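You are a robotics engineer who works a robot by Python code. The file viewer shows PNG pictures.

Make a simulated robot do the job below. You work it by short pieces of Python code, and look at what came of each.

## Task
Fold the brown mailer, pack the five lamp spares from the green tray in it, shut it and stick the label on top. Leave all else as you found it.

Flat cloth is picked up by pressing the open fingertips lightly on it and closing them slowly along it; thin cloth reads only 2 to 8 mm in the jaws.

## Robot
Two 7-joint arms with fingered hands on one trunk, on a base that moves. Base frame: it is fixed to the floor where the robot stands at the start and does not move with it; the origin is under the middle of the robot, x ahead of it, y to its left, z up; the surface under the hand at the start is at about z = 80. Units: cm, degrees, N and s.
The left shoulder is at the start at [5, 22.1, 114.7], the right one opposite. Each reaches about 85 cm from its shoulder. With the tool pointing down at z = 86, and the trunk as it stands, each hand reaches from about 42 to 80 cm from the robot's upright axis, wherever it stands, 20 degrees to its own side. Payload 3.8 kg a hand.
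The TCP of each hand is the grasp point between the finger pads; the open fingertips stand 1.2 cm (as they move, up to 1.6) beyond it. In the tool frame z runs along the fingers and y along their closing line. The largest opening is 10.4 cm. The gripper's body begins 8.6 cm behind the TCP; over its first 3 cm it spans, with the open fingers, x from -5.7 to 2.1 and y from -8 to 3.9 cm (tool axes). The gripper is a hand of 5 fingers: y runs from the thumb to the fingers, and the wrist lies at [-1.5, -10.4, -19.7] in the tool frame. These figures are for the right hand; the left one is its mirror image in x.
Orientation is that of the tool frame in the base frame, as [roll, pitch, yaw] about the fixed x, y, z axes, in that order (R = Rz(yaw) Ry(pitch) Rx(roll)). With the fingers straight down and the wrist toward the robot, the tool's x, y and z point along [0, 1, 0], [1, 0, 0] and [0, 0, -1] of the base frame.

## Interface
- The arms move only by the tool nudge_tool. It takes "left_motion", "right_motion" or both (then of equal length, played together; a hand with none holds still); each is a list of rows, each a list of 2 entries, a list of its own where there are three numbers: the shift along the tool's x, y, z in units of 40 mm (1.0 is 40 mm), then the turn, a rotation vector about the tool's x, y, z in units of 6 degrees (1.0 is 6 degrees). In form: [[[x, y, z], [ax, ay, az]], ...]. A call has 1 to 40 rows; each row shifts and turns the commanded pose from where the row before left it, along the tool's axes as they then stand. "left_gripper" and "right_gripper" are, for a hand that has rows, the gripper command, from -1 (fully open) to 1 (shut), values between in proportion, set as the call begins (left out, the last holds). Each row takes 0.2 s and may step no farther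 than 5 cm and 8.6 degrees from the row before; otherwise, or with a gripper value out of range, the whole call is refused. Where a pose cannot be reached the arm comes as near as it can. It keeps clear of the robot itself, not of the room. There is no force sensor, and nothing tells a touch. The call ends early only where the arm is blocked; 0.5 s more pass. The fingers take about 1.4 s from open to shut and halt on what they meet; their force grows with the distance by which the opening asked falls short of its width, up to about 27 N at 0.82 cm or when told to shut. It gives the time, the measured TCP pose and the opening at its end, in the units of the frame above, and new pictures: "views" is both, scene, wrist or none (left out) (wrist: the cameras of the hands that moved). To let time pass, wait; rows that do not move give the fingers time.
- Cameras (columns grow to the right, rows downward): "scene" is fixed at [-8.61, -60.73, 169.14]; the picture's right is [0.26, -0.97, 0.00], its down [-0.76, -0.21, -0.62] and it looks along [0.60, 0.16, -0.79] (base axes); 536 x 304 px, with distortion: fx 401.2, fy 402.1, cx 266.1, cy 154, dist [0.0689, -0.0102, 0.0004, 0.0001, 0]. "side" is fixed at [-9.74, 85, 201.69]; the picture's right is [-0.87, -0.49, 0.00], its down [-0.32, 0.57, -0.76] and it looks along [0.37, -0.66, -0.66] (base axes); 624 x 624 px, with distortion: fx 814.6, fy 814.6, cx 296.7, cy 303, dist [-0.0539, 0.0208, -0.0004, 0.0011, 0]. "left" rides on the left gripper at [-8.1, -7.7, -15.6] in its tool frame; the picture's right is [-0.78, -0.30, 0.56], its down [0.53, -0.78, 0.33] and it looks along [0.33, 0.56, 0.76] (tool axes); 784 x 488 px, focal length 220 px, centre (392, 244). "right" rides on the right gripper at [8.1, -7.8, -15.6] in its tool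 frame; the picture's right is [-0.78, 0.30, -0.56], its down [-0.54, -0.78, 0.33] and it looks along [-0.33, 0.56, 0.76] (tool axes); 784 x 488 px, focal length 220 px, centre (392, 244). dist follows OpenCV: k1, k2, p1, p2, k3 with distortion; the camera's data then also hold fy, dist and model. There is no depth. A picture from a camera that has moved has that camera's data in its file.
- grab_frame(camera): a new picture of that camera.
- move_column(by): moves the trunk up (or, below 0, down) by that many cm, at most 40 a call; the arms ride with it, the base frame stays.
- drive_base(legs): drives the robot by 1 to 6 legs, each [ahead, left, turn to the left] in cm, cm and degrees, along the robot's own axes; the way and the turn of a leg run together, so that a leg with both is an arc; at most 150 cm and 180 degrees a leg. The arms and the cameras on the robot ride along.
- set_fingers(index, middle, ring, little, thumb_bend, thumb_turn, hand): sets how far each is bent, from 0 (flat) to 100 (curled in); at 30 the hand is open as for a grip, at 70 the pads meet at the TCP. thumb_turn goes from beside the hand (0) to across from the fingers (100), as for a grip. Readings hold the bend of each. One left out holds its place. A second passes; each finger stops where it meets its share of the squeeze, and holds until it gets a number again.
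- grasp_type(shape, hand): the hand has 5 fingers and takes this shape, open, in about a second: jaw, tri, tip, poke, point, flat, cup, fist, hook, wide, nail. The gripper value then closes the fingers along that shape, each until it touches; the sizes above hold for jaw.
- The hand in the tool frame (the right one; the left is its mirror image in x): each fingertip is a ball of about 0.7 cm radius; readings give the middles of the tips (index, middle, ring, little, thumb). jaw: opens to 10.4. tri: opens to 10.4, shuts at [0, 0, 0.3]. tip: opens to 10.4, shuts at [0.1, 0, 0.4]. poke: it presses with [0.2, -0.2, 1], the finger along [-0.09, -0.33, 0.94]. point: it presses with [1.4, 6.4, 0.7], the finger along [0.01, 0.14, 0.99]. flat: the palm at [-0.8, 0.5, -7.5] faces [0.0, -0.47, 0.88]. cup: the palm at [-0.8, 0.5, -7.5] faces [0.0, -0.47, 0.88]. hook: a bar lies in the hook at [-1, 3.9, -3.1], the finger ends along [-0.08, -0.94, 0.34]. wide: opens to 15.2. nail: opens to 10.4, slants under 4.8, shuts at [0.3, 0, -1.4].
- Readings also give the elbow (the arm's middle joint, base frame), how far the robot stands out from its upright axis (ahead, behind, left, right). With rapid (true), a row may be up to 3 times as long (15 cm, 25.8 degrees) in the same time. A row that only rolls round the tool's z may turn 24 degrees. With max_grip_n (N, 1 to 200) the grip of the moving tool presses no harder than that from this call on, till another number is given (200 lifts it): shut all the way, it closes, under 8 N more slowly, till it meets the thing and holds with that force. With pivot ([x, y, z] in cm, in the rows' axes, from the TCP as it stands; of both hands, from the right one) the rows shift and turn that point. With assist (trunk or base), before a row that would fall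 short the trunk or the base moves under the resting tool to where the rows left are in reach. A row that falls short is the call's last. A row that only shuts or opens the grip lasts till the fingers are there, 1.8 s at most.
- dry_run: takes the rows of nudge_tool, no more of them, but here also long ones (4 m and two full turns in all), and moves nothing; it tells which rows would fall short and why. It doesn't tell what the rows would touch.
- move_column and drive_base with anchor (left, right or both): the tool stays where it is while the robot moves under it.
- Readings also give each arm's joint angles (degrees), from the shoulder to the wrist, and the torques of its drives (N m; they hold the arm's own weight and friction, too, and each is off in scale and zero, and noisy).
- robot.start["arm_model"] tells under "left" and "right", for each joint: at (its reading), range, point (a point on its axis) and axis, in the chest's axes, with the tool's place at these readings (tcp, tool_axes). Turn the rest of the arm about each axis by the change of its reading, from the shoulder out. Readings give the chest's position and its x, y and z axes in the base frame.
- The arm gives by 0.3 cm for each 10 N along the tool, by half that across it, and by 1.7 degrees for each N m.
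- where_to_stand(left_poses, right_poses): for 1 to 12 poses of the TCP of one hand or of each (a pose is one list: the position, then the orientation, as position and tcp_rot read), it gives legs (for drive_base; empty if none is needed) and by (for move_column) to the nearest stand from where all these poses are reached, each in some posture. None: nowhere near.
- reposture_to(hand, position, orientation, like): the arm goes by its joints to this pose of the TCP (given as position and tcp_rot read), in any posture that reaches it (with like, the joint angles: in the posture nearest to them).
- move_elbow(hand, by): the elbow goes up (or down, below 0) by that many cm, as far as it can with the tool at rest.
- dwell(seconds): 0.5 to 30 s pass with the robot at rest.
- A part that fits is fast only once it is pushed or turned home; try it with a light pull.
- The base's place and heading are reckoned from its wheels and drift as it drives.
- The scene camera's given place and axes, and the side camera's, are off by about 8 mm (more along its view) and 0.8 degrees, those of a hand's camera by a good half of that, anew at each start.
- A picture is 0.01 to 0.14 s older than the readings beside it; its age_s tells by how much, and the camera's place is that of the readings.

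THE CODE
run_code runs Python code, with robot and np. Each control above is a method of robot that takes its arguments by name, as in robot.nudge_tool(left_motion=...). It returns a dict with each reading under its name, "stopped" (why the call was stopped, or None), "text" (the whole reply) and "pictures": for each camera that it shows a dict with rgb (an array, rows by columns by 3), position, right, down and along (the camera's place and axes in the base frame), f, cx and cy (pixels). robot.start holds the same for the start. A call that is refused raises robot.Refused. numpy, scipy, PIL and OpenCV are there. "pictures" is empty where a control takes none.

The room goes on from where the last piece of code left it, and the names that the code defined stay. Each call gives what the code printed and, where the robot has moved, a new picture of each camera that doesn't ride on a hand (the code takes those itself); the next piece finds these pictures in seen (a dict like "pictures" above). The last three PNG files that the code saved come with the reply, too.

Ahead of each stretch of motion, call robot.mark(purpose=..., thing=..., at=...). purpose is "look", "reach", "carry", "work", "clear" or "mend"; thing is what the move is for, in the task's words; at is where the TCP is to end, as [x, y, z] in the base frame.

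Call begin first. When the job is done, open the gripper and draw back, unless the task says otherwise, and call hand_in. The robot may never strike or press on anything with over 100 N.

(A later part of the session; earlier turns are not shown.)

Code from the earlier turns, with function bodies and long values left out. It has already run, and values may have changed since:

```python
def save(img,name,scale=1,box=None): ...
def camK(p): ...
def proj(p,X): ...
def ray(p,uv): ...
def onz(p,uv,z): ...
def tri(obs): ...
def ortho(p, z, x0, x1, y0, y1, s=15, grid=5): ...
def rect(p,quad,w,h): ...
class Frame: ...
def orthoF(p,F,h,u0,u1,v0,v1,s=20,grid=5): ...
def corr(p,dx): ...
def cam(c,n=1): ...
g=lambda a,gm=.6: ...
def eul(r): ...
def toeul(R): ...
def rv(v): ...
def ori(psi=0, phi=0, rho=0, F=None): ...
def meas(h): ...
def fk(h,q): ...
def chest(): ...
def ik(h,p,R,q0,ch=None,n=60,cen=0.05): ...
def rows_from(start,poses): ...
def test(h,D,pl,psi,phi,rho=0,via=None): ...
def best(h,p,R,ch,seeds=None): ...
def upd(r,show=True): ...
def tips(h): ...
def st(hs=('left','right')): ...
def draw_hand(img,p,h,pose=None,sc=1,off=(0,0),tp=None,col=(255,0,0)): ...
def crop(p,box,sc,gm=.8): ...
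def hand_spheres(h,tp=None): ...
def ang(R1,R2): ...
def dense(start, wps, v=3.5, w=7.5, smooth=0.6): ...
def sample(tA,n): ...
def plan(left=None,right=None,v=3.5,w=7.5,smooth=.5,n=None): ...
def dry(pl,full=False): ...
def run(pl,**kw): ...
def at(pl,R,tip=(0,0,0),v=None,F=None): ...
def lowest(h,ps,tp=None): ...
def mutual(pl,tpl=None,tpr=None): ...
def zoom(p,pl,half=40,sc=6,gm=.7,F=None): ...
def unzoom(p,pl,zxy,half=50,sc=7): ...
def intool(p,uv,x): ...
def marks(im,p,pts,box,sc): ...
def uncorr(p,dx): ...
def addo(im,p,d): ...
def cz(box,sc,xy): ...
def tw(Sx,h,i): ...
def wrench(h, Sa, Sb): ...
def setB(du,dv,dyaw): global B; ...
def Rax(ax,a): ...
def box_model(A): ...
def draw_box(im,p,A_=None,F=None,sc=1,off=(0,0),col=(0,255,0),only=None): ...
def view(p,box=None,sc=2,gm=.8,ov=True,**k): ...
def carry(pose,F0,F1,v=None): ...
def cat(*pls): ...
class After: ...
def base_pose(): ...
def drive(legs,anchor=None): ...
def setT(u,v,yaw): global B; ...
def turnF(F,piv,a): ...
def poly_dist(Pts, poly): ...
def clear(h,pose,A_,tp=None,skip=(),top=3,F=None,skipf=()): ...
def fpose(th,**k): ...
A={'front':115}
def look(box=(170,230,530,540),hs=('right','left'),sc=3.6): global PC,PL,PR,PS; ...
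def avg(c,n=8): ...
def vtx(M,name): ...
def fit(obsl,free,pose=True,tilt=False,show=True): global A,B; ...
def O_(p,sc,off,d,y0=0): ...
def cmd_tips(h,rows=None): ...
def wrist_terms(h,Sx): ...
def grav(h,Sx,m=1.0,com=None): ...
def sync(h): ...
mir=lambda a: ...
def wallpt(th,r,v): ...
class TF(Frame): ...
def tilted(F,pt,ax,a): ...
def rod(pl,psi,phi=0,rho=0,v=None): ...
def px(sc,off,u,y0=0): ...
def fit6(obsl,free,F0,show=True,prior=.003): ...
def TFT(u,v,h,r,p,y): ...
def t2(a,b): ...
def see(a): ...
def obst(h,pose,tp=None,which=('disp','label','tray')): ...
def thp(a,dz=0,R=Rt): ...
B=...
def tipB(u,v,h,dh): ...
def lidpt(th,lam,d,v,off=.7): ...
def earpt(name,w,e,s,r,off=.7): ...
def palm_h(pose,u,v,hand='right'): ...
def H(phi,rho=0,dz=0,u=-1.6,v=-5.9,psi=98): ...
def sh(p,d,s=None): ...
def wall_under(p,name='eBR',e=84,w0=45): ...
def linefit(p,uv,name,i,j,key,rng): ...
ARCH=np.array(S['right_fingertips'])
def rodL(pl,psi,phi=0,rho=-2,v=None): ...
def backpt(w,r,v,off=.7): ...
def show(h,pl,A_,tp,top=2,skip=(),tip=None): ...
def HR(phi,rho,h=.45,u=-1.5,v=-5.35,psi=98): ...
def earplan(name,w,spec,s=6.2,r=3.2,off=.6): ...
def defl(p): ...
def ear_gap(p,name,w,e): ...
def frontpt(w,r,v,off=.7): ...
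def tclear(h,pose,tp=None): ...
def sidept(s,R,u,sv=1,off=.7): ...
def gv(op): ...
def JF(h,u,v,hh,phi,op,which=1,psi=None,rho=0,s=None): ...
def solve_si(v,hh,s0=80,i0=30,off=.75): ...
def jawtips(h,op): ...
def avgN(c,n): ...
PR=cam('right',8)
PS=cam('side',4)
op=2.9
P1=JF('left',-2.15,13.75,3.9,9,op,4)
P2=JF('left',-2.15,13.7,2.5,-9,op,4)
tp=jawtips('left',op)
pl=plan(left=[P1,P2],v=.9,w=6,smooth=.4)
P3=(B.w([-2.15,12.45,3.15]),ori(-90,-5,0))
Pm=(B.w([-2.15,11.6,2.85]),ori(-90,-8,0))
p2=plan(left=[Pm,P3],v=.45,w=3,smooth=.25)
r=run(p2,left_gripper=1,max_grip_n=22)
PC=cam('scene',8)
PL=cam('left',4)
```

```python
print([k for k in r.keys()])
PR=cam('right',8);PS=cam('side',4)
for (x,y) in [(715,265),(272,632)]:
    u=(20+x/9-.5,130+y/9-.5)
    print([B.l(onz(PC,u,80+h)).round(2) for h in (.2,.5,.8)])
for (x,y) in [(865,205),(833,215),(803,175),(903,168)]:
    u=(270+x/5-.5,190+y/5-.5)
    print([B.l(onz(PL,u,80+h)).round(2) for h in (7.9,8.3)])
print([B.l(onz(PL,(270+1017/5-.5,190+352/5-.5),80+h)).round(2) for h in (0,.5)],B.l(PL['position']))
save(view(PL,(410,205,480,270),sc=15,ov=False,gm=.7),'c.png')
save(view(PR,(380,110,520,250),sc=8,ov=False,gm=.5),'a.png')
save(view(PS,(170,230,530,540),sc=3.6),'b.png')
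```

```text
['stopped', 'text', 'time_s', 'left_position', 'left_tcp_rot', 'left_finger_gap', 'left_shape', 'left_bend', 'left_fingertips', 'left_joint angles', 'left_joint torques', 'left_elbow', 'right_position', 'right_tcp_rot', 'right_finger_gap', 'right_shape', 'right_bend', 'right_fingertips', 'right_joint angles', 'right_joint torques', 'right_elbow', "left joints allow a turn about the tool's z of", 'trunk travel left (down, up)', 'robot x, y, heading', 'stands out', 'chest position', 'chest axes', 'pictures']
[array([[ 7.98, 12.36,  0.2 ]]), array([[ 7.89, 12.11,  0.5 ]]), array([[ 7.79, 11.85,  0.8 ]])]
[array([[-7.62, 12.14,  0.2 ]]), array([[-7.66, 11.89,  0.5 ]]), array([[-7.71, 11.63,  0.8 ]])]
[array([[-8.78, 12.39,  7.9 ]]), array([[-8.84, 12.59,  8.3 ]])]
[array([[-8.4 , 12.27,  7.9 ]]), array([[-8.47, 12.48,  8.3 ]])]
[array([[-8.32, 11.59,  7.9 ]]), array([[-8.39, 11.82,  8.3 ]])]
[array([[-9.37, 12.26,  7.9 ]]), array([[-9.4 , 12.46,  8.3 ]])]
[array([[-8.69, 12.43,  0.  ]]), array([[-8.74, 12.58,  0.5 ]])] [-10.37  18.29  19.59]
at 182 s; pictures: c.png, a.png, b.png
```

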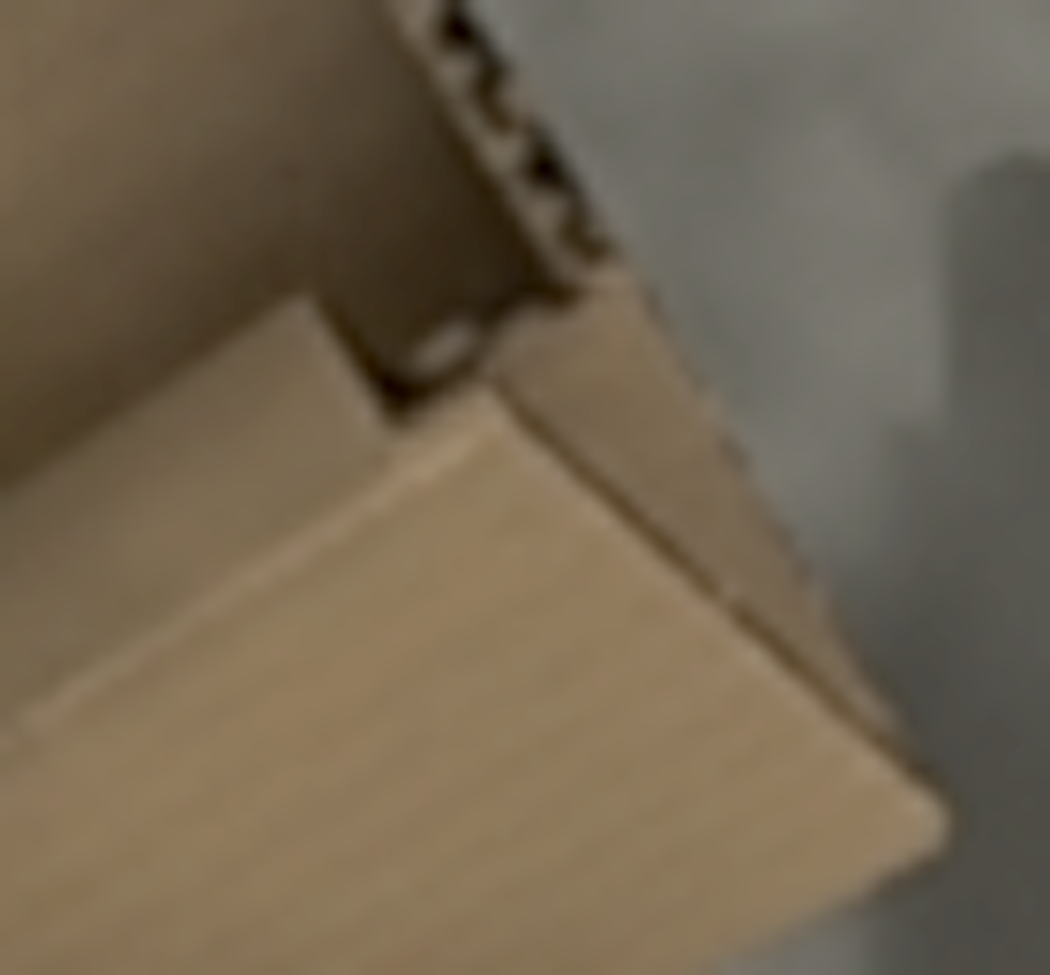

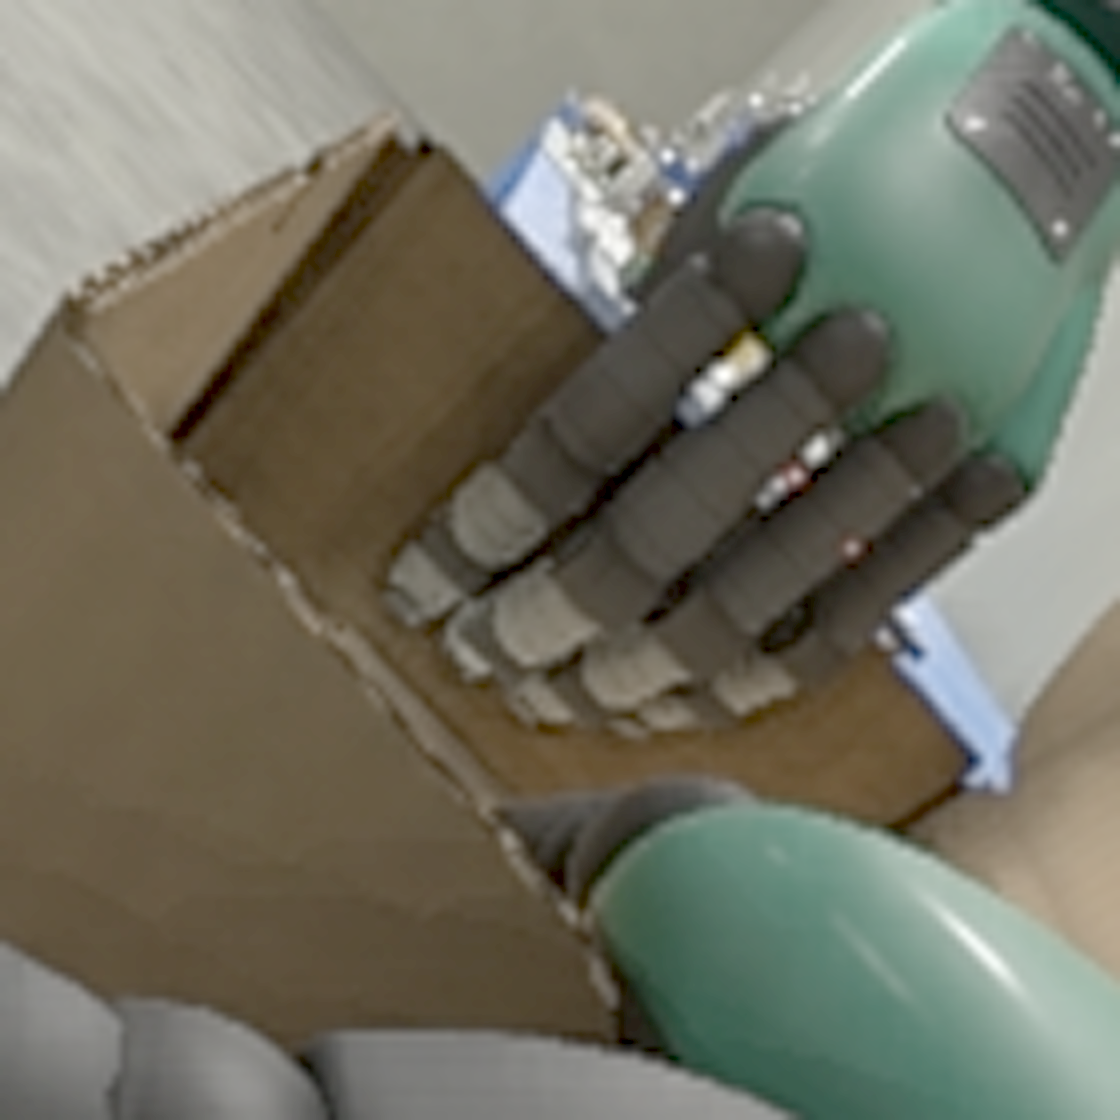

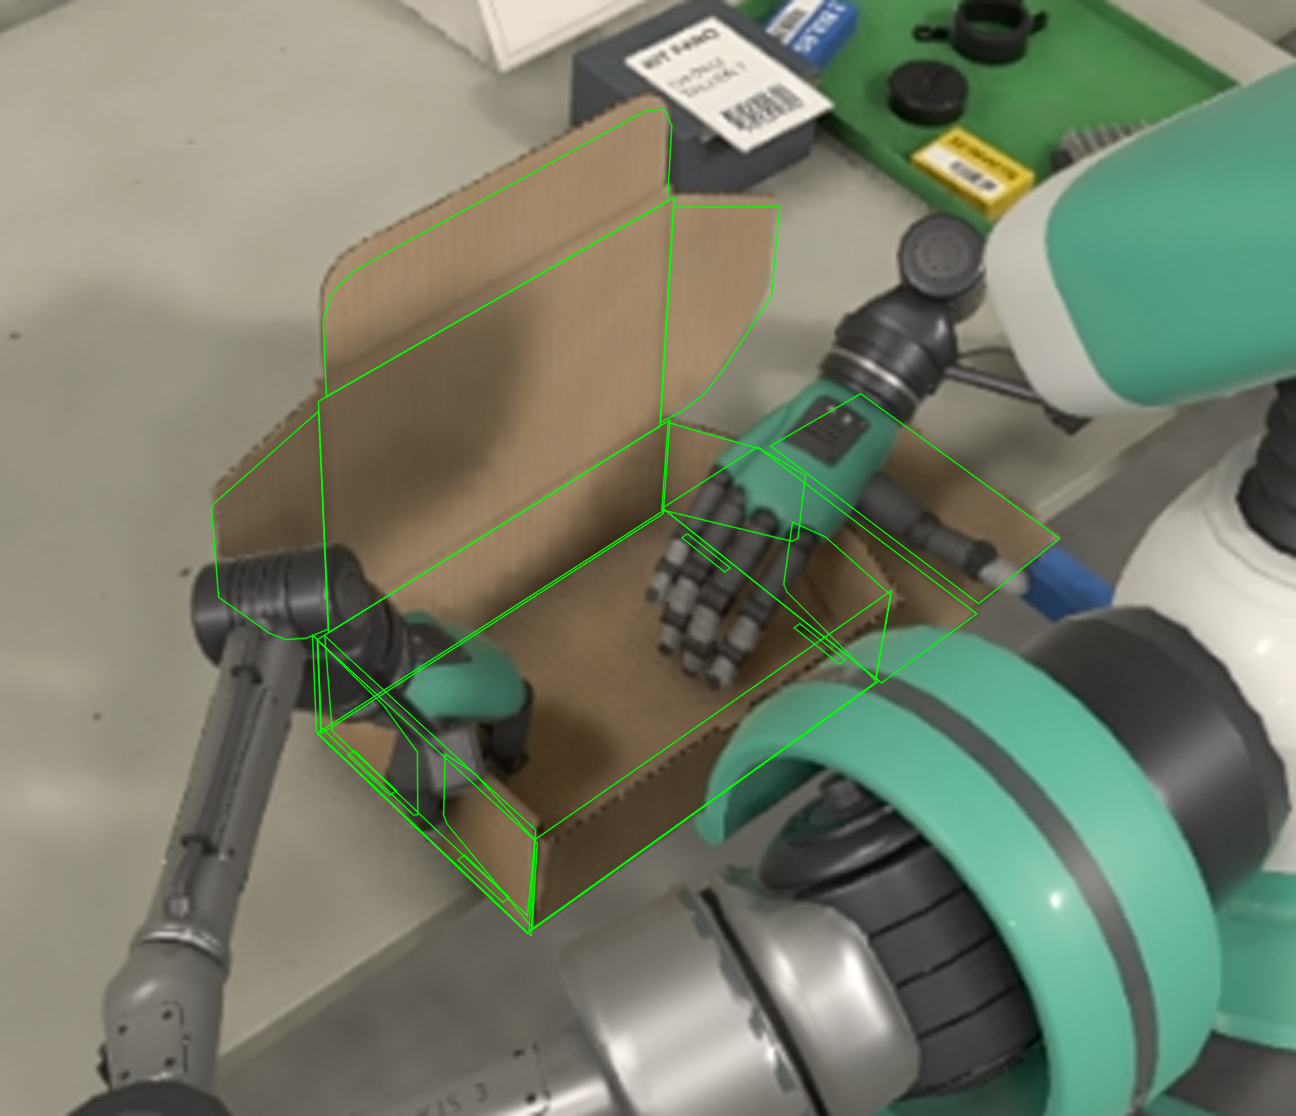

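```python
P4=(B.w([-2.15,12.5,2.1]),ori(-90,-14,0))
p2=plan(left=[P4],v=.4,w=3,smooth=.3)
if dry(p2):
    robot.mark(purpose='work',thing='left inner wall of the brown mailer',at=list(map(float,P4[0])))
    r=run(p2);print(r['stopped']);st();print([l for l in r['text'].split('\n') if ':' not in l or 'click' in l])
    PC=cam('scene',8);PL=cam('left',4);PR=cam('right',8)
    save(view(PC,(20,130,130,230),sc=9,ov=False,gm=.5),'b.png')
    save(zoom(PL,(-8.4,12.5,6.5),half=35,sc=15),'c.png')
    save(view(PR,(380,110,520,250),sc=8,ov=False,gm=.5),'a.png')
    print(proj(PL,B.w((-8.4,12.5,6.5))))
```

```text
5 rows: every row is in reach
TEXT: left joints allow a turn about the tool's z of: [160.0, -110.0]
None
left tcp [-2.24 12.29  2.69] err [-0.09 -0.21  0.59] rot err [-0.4  -0.2  -0.37] gap 1.05 bend [69.0, 69.0, 69.0, 70.0, 67.0, 100.0]
   tips [[-2.89, 11.42, 2.23], [-1.09, 11.37, 2.22], [0.49, 11.25, 2.62], [1.92, 11.08, 3.7], [-2.34, 13.21, 2.72]]
   q [55.3, 61.0, -60.9, 119.8, 82.5, -72.4, -37.8] elbow [27.08, 39.18, 104.9]
right tcp [ -1.68 -11.27  -0.82] err [-0.    0.16  0.45] rot err [ 1.13 -0.13  0.04] gap 14.97 bend [32.0, 31.0, 30.0, 31.0, 17.0, 5.0]
   tips [[-3.36, -6.21, 0.74], [-1.86, -5.62, 0.93], [-0.17, -5.24, 1.39], [1.89, -5.92, 2.96], [-11.31, -19.78, 5.39]]
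   q [43.2, 51.1, -56.1, 101.2, 112.8, -60.7, -80.7] elbow [-5.52, -44.31, 99.19]
[]
[446.28 248.3 ]
at 183 s; pictures: scene, side, b.png, c.png, a.png
```

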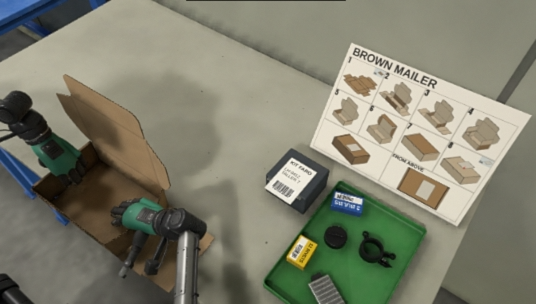

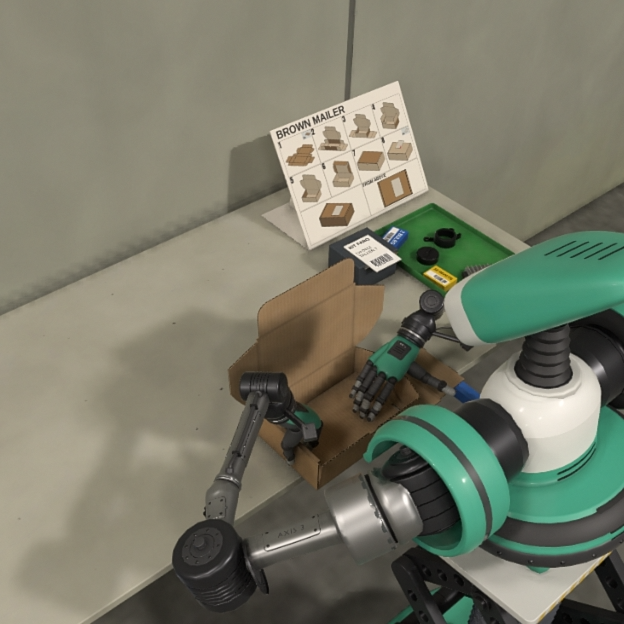

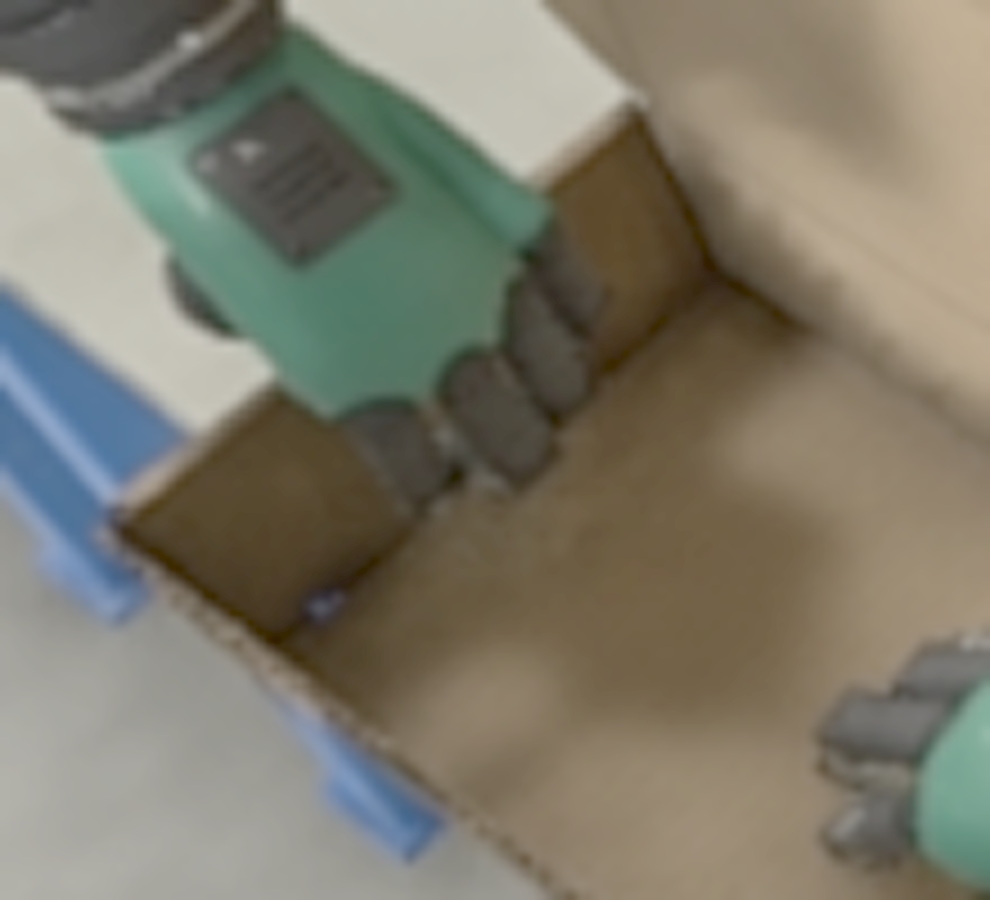

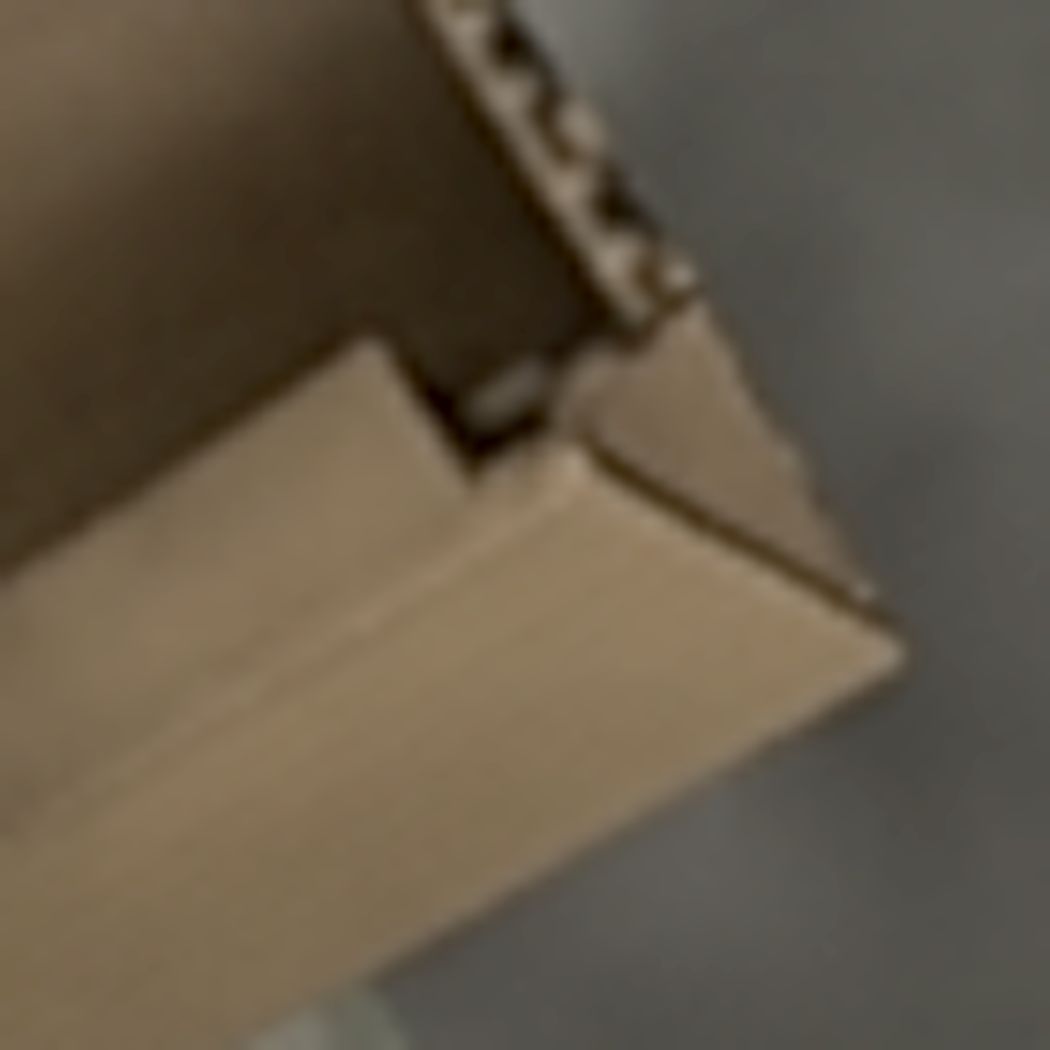

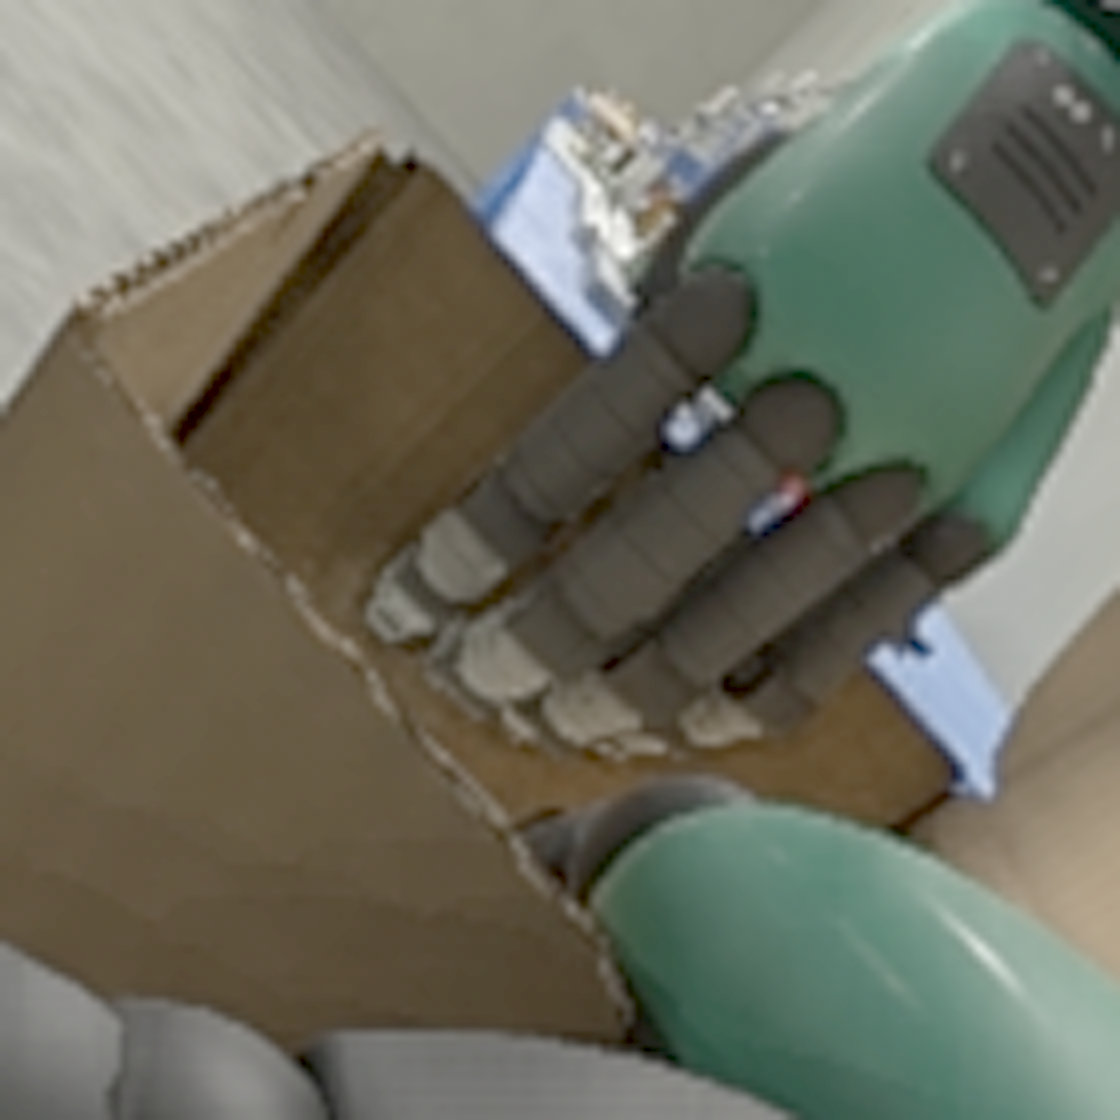

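```python
PR0=PR;PL0=PL;PC0=PC
P5=(B.w([-2.15,12.45,1.55]),ori(-90,-19,0))
p2=plan(left=[P5],v=.3,w=3,smooth=.3)
robot.mark(purpose='work',thing='left inner wall of the brown mailer',at=list(map(float,P5[0])))
r=run(p2);print(r['stopped']);st()
PR1=cam('right',8);PC1=cam('scene',8)
im=[view(p,(415,115,475,165),sc=10,ov=False,gm=.5) for p in (PR0,PR1)]
im2=[view(p,(25,170,85,220),sc=10,ov=False,gm=.5) for p in (PC0,PC1)]
save(np.vstack([np.hstack(im),np.hstack(im2)]),'a.png')
```

```text
TEXT: left joints allow a turn about the tool's z of: [170.0, -100.0]
None
left tcp [-2.23 12.15  2.56] err [-0.08 -0.3   1.01] rot err [-0.4  -0.6   0.03] gap 1.05 bend [70.0, 70.0, 70.0, 70.0, 66.0, 100.0]
   tips [[-2.88, 11.37, 1.94], [-1.04, 11.29, 2.2], [0.51, 11.13, 2.42], [1.93, 10.88, 3.49], [-2.21, 13.26, 2.81]]
   q [57.2, 58.0, -62.8, 120.0, 77.6, -76.8, -33.4] elbow [27.74, 38.18, 104.41]
right tcp [ -1.7  -11.28  -0.82] err [-0.03  0.15  0.45] rot err [ 1.13 -0.13 -0.06] gap 14.97 bend [32.0, 31.0, 30.0, 31.0, 17.0, 5.0]
   tips [[-3.32, -6.21, 0.75], [-1.88, -5.63, 0.93], [-0.19, -5.26, 1.39], [1.88, -5.93, 2.96], [-11.35, -19.78, 5.39]]
   q [43.2, 51.1, -56.1, 101.1, 112.8, -60.7, -80.6] elbow [-5.52, -44.31, 99.19]
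at 184 s; pictures: scene, side, a.png
```

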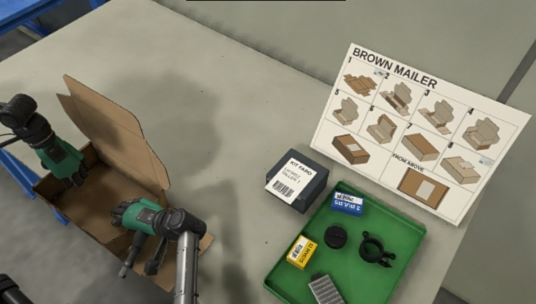

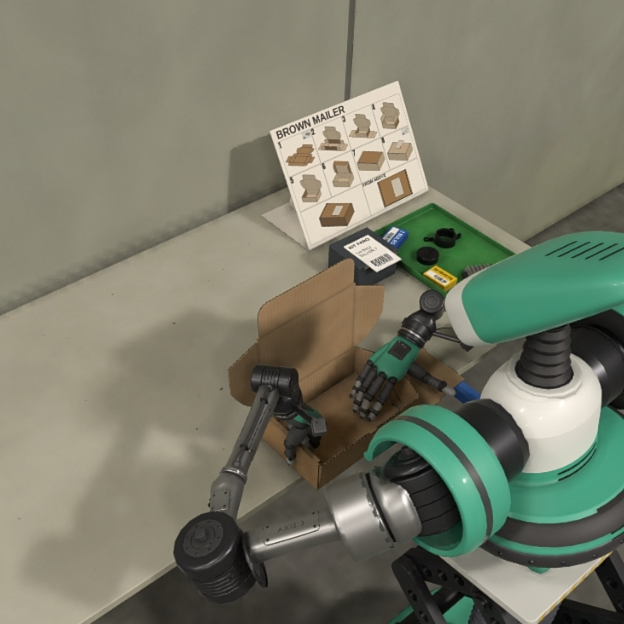

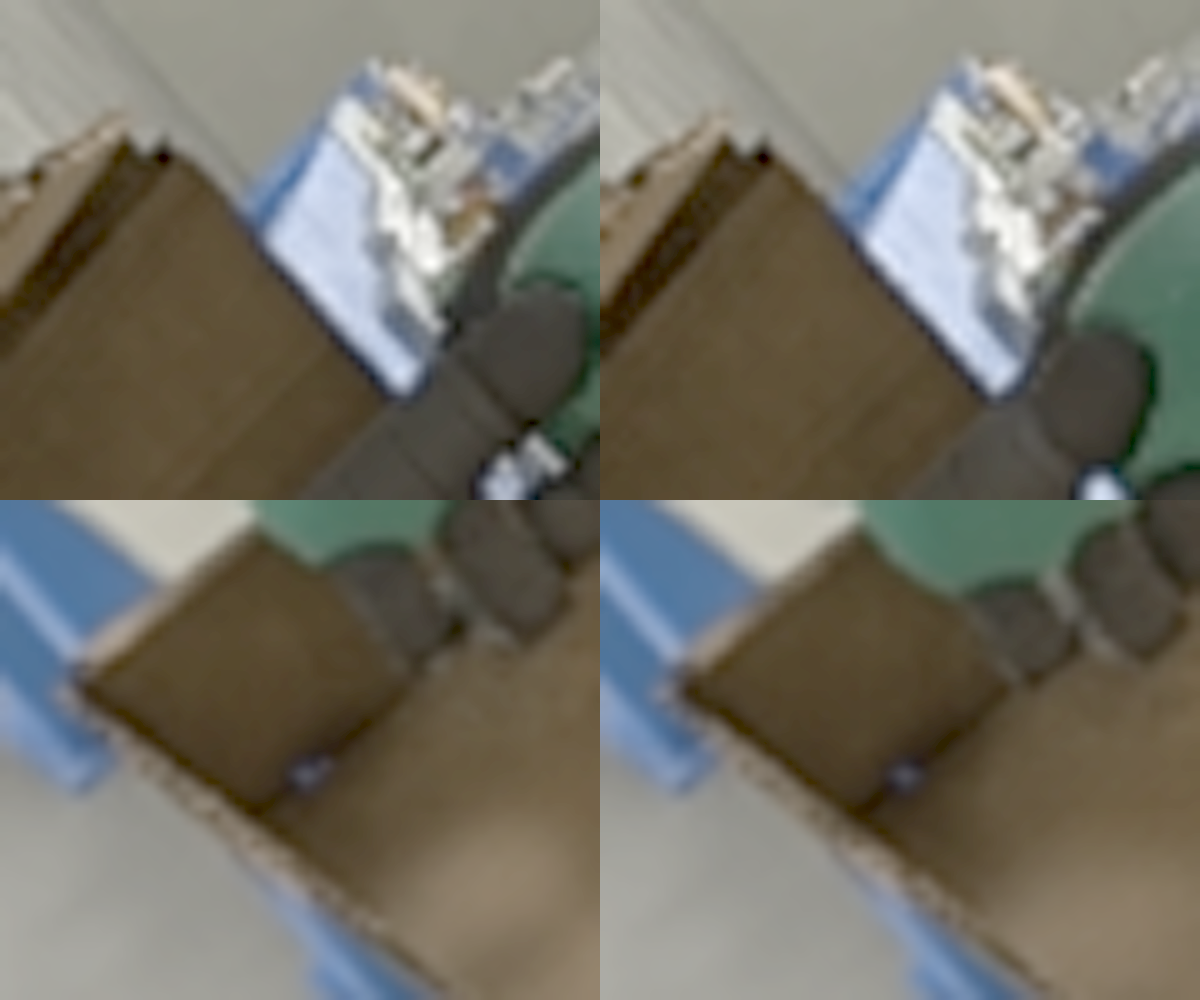

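```python
P6=(B.w([-2.15,12.0,2.9]),ori(-90,-10,0))
p2=plan(left=[P6],v=.7,w=5,smooth=.3)
robot.mark(purpose='work',thing='left inner wall of the brown mailer',at=list(map(float,P6[0])))
r=run(p2,left_gripper=gv(2.9));print(r['stopped']);st()
PR=cam('right',8);PC=cam('scene',8);PL=cam('left',4)
save(view(PC,(20,130,130,230),sc=9,ov=False,gm=.5),'b.png')
save(view(PL,(270,190,490,360),sc=5,ov=False,gm=.6),'c.png')
save(view(PR,(380,110,520,250),sc=8,ov=False,gm=.5),'a.png')
```

```text
TEXT: left joints allow a turn about the tool's z of: [160.0, -110.0]
None
left tcp [-2.23 11.92  2.9 ] err [-0.08 -0.08 -0.  ] rot err [ 0.    0.1  -0.07] gap 3.11 bend [59.0, 59.0, 59.0, 59.0, 58.0, 100.0]
   tips [[-2.79, 9.94, 2.18], [-1.16, 9.99, 2.11], [0.48, 9.76, 2.57], [2.07, 9.33, 3.64], [-2.2, 14.21, 2.99]]
   q [53.7, 62.3, -59.3, 119.9, 85.5, -69.7, -39.7] elbow [26.45, 39.77, 104.75]
right tcp [ -1.57 -11.3   -0.89] err [0.1  0.14 0.38] rot err [ 1.13 -0.13  0.04] gap 15.07 bend [30.0, 30.0, 30.0, 31.0, 17.0, 5.0]
   tips [[-3.31, -5.94, 0.88], [-1.73, -5.53, 0.87], [-0.07, -5.27, 1.32], [2.0, -5.94, 2.89], [-11.2, -19.81, 5.32]]
   q [43.1, 51.2, -56.1, 101.1, 112.9, -60.8, -80.8] elbow [-5.52, -44.31, 99.19]
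at 186 s; pictures: scene, side, b.png, c.png, a.png
```

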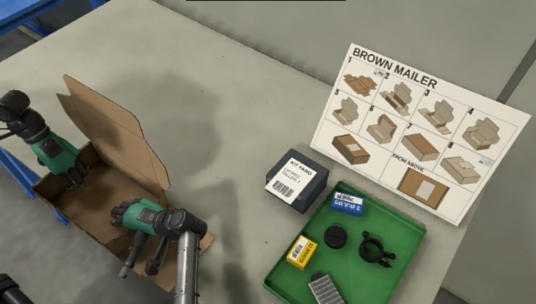

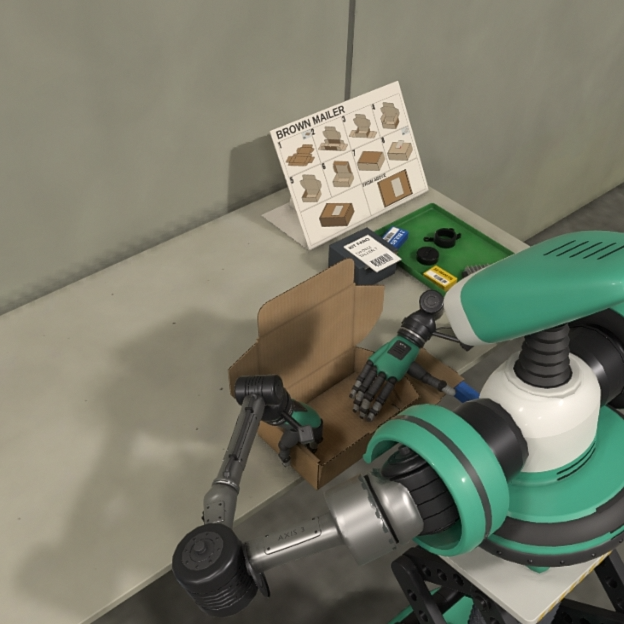

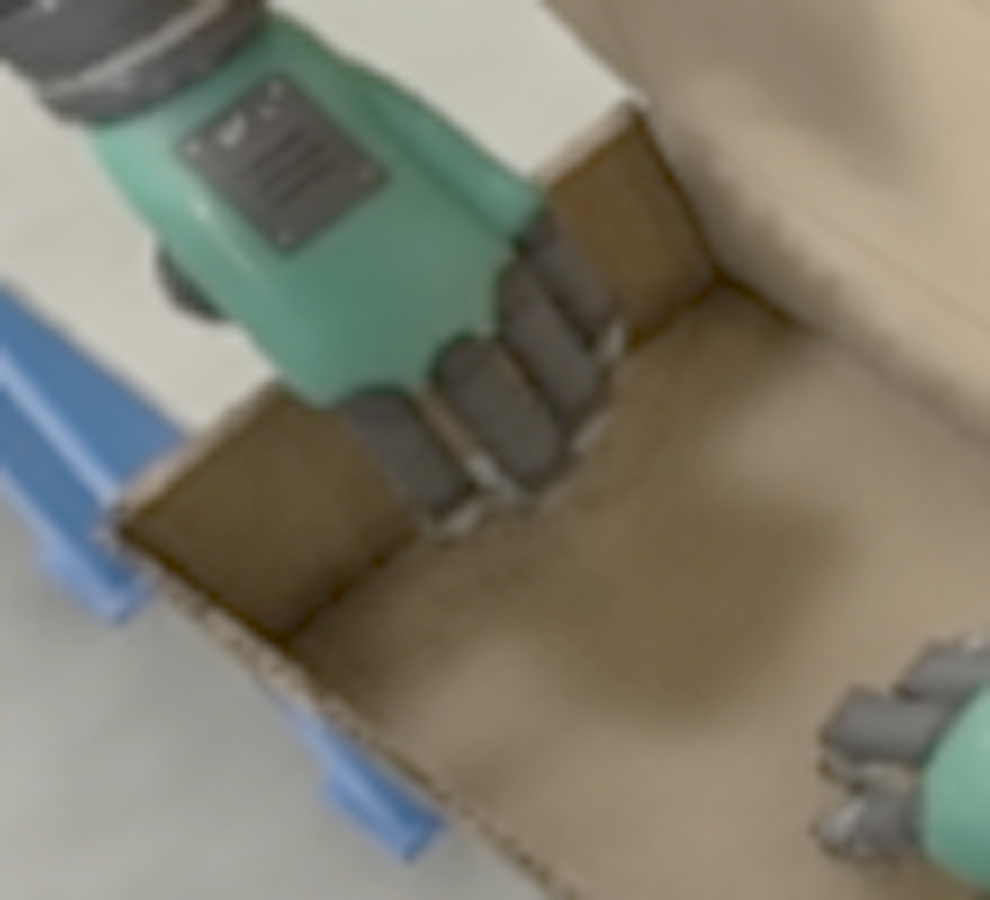

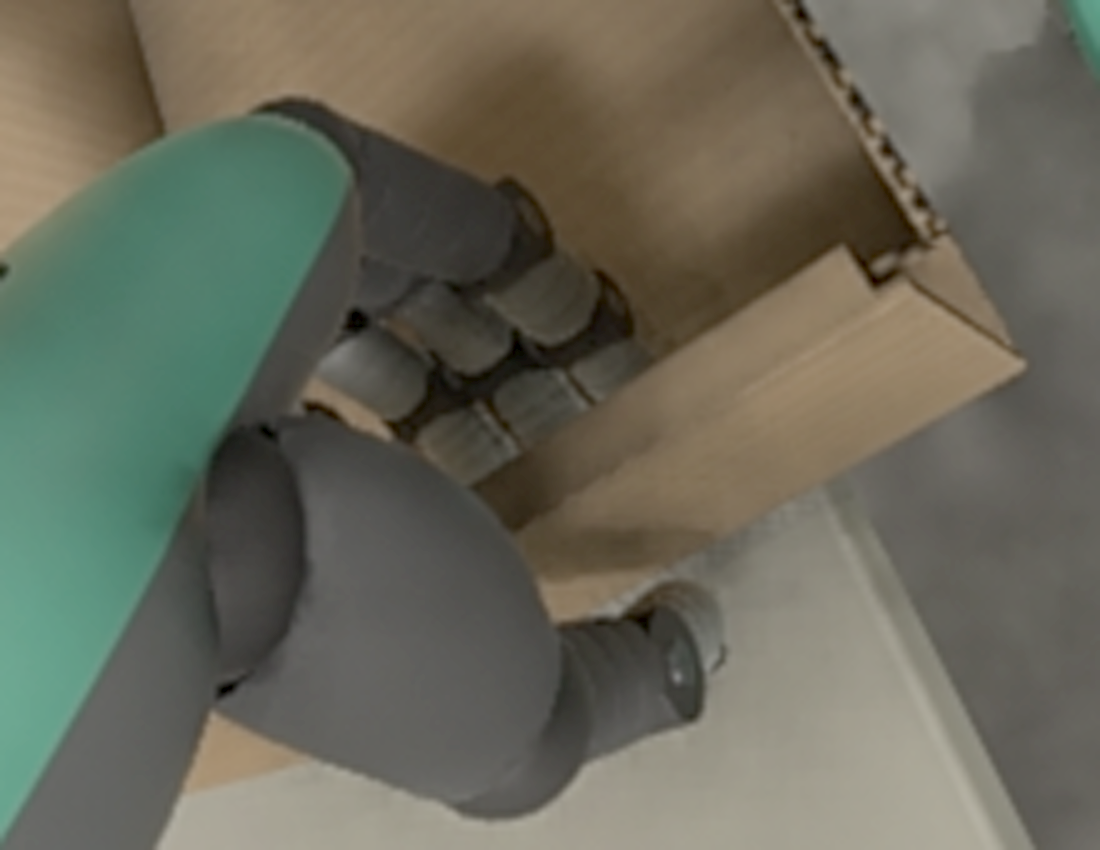

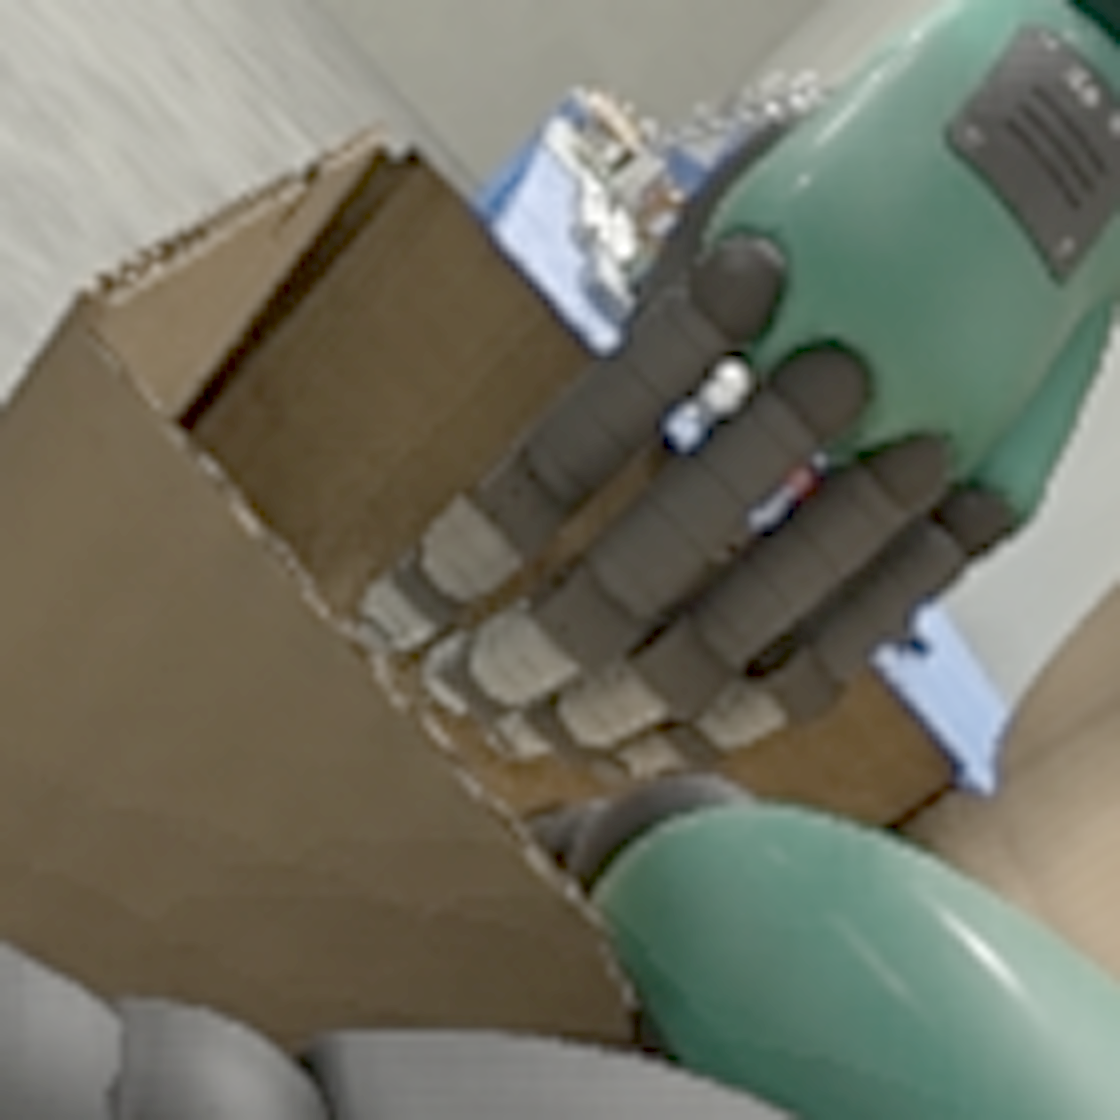

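```python
A.update(front=84,back=86,sL=90,iL=180,eFL=90,eBL=90)
PH=(B.w([-2.15,12.35,2.75]),ori(-90,-10,0))
p1=plan(left=[PH],v=.4,w=5,smooth=.2);p1['left']+=[PH]
def RA(u,v,h,phi,psi=90,rho=0,s=None): return at((u,v,h),ori(psi,phi,rho),ARCH[1],s)
with After(p1):
    p2=plan(right=[RA(-1.7,-5.6,2.6,20,100,-2,1.3),RA(-1.4,-8,8.6,24,96),RA(-1.0,-13,10.2,27,93),RA(-0.8,-18.6,8.5,29,91),RA(-0.7,-19.6,4.4,30,90)],v=2.8,w=6)
for p in p2['right']: print(B.l(p[0]+p[1]@ARCH[1]).round(1),clear('right',p,A,ARCH,top=2),obst('right',p,ARCH)[0],tclear('right',p,ARCH))
dry(cat(p1,p2))
```

```text
[-1.7 -5.4  0.7] [(-1.1, 'eFR', 'palm'), (-0.5, 'eBR', 'palm')] (14.5, 'tray', 'wrist') (-0.2, 'index')
[-1.7 -5.5  1.6] [(-0.7, 'eFR', 'palm'), (0.2, 'eFR', 'index')] (14.9, 'tray', 'wrist') (0.8, 'index')
[-1.7 -5.9  3.2] [(0.3, 'eFR', 'index'), (0.6, 'eFR', 'palm')] (15.4, 'tray', 'wrist') (2.4, 'index')
[-1.5 -6.8  5.7] [(2.0, 'eFR', 'index'), (2.9, 'eFR', 'palm')] (15.8, 'tray', 'wrist') (4.9, 'index')
[-1.4 -8.1  8. ] [(3.2, 'eFR', 'index'), (3.7, 'dR', 'palm')] (16.1, 'tray', 'wrist') (7.2, 'index')
[ -1.2 -10.3   9.3] [(2.1, 'eFR', 'index'), (3.2, 'eFR', 'middle')] (15.5, 'tray', 'wrist') (8.5, 'index')
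[ -1.  -12.9   9.9] [(1.7, 'eFR', 'index'), (2.4, 'eFR', 'middle')] (14.4, 'tray', 'wrist') (9.1, 'index')
[ -0.9 -15.4   9.5] [(2.8, 'eFR', 'middle'), (2.8, 'eFR', 'index')] (13.1, 'tray', 'wrist') (8.6, 'index')
[ -0.8 -17.8   8.5] [(2.5, 'eBR', 'ring'), (3.0, 'eBR', 'middle')] (11.5, 'tray', 'flange') (7.7, 'index')
[ -0.8 -19.    6.6] [(2.4, 'eBR', 'ring'), (3.0, 'eBR', 'middle')] (9.4, 'tray', 'flange') (5.8, 'index')
[ -0.7 -19.5   4.8] [(2.7, 'eBR', 'ring'), (3.2, 'eBR', 'middle')] (7.7, 'tray', 'flange') (3.9, 'index')
[ -0.7 -19.6   4.4] [(2.8, 'eBR', 'ring'), (3.2, 'eBR', 'middle')] (7.5, 'tray', 'flange') (3.6, 'index')
15 rows: every row is in reach
at 186 s; pictures: scene, side
```

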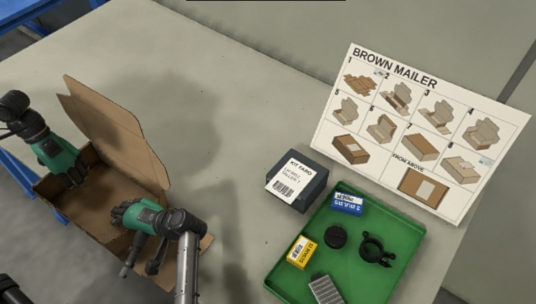

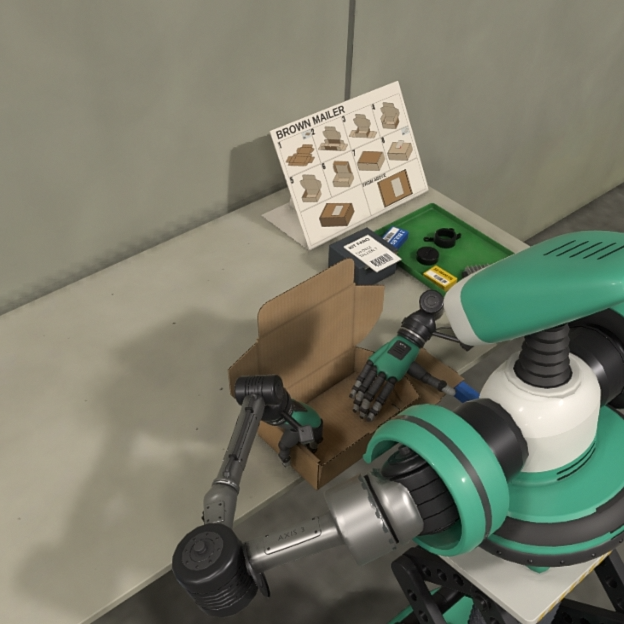

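```python
robot.mark(purpose='reach',thing='left wall of the brown mailer',at=list(map(float,PH[0])))
r=run(p1,left_gripper=1,max_grip_n=22);print(r['stopped'])
p2=plan(right=[RA(-1.7,-5.6,2.6,20,100,-2,1.3),RA(-1.4,-8,8.6,24,96),RA(-1.0,-13,10.2,27,93),RA(-0.8,-18.2,8.5,29,91),RA(-0.7,-19.0,4.6,30,90)],v=2.8,w=6)
robot.mark(purpose='reach',thing='right ears of the brown mailer',at=list(map(float,p2['right'][-1][0])))
r=run(p2);print(r['stopped']);st()
A.update(eBR=80,front=82,back=83)
look()
```

```text
TEXT: left joints allow a turn about the tool's z of: [160.0, -120.0]
None
TEXT: right joints allow a turn about the tool's z of: [60.0, -110.0]
None
left tcp [-2.17 12.41  2.76] err [-0.02  0.06  0.01] rot err [-0.1   0.2   0.03] gap 0.63 bend [68.0, 68.0, 69.0, 71.0, 68.0, 100.0]
   tips [[-2.62, 11.36, 2.29], [-1.07, 11.52, 2.34], [0.59, 11.53, 2.59], [2.1, 11.46, 3.9], [-2.19, 13.33, 2.71]]
   q [53.5, 62.9, -59.1, 119.8, 86.1, -69.5, -40.6] elbow [26.31, 39.89, 104.66]
right tcp [ -1.75 -24.58   1.91] err [ 0.21 -0.06  0.03] rot err [-0.1   0.2   0.03] gap 15.0 bend [30.0, 34.0, 30.0, 31.0, 17.0, 5.0]
   tips [[-2.34, -19.33, 4.52], [-0.71, -19.63, 4.13], [1.0, -19.36, 4.87], [2.97, -20.65, 6.15], [-12.52, -32.08, 7.54]]
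   q [31.0, 70.0, -45.0, 97.6, 140.1, -64.4, -98.3] elbow [-13.36, -46.95, 104.36]
at 190 s; pictures: scene, side, hc.png, side.png
```

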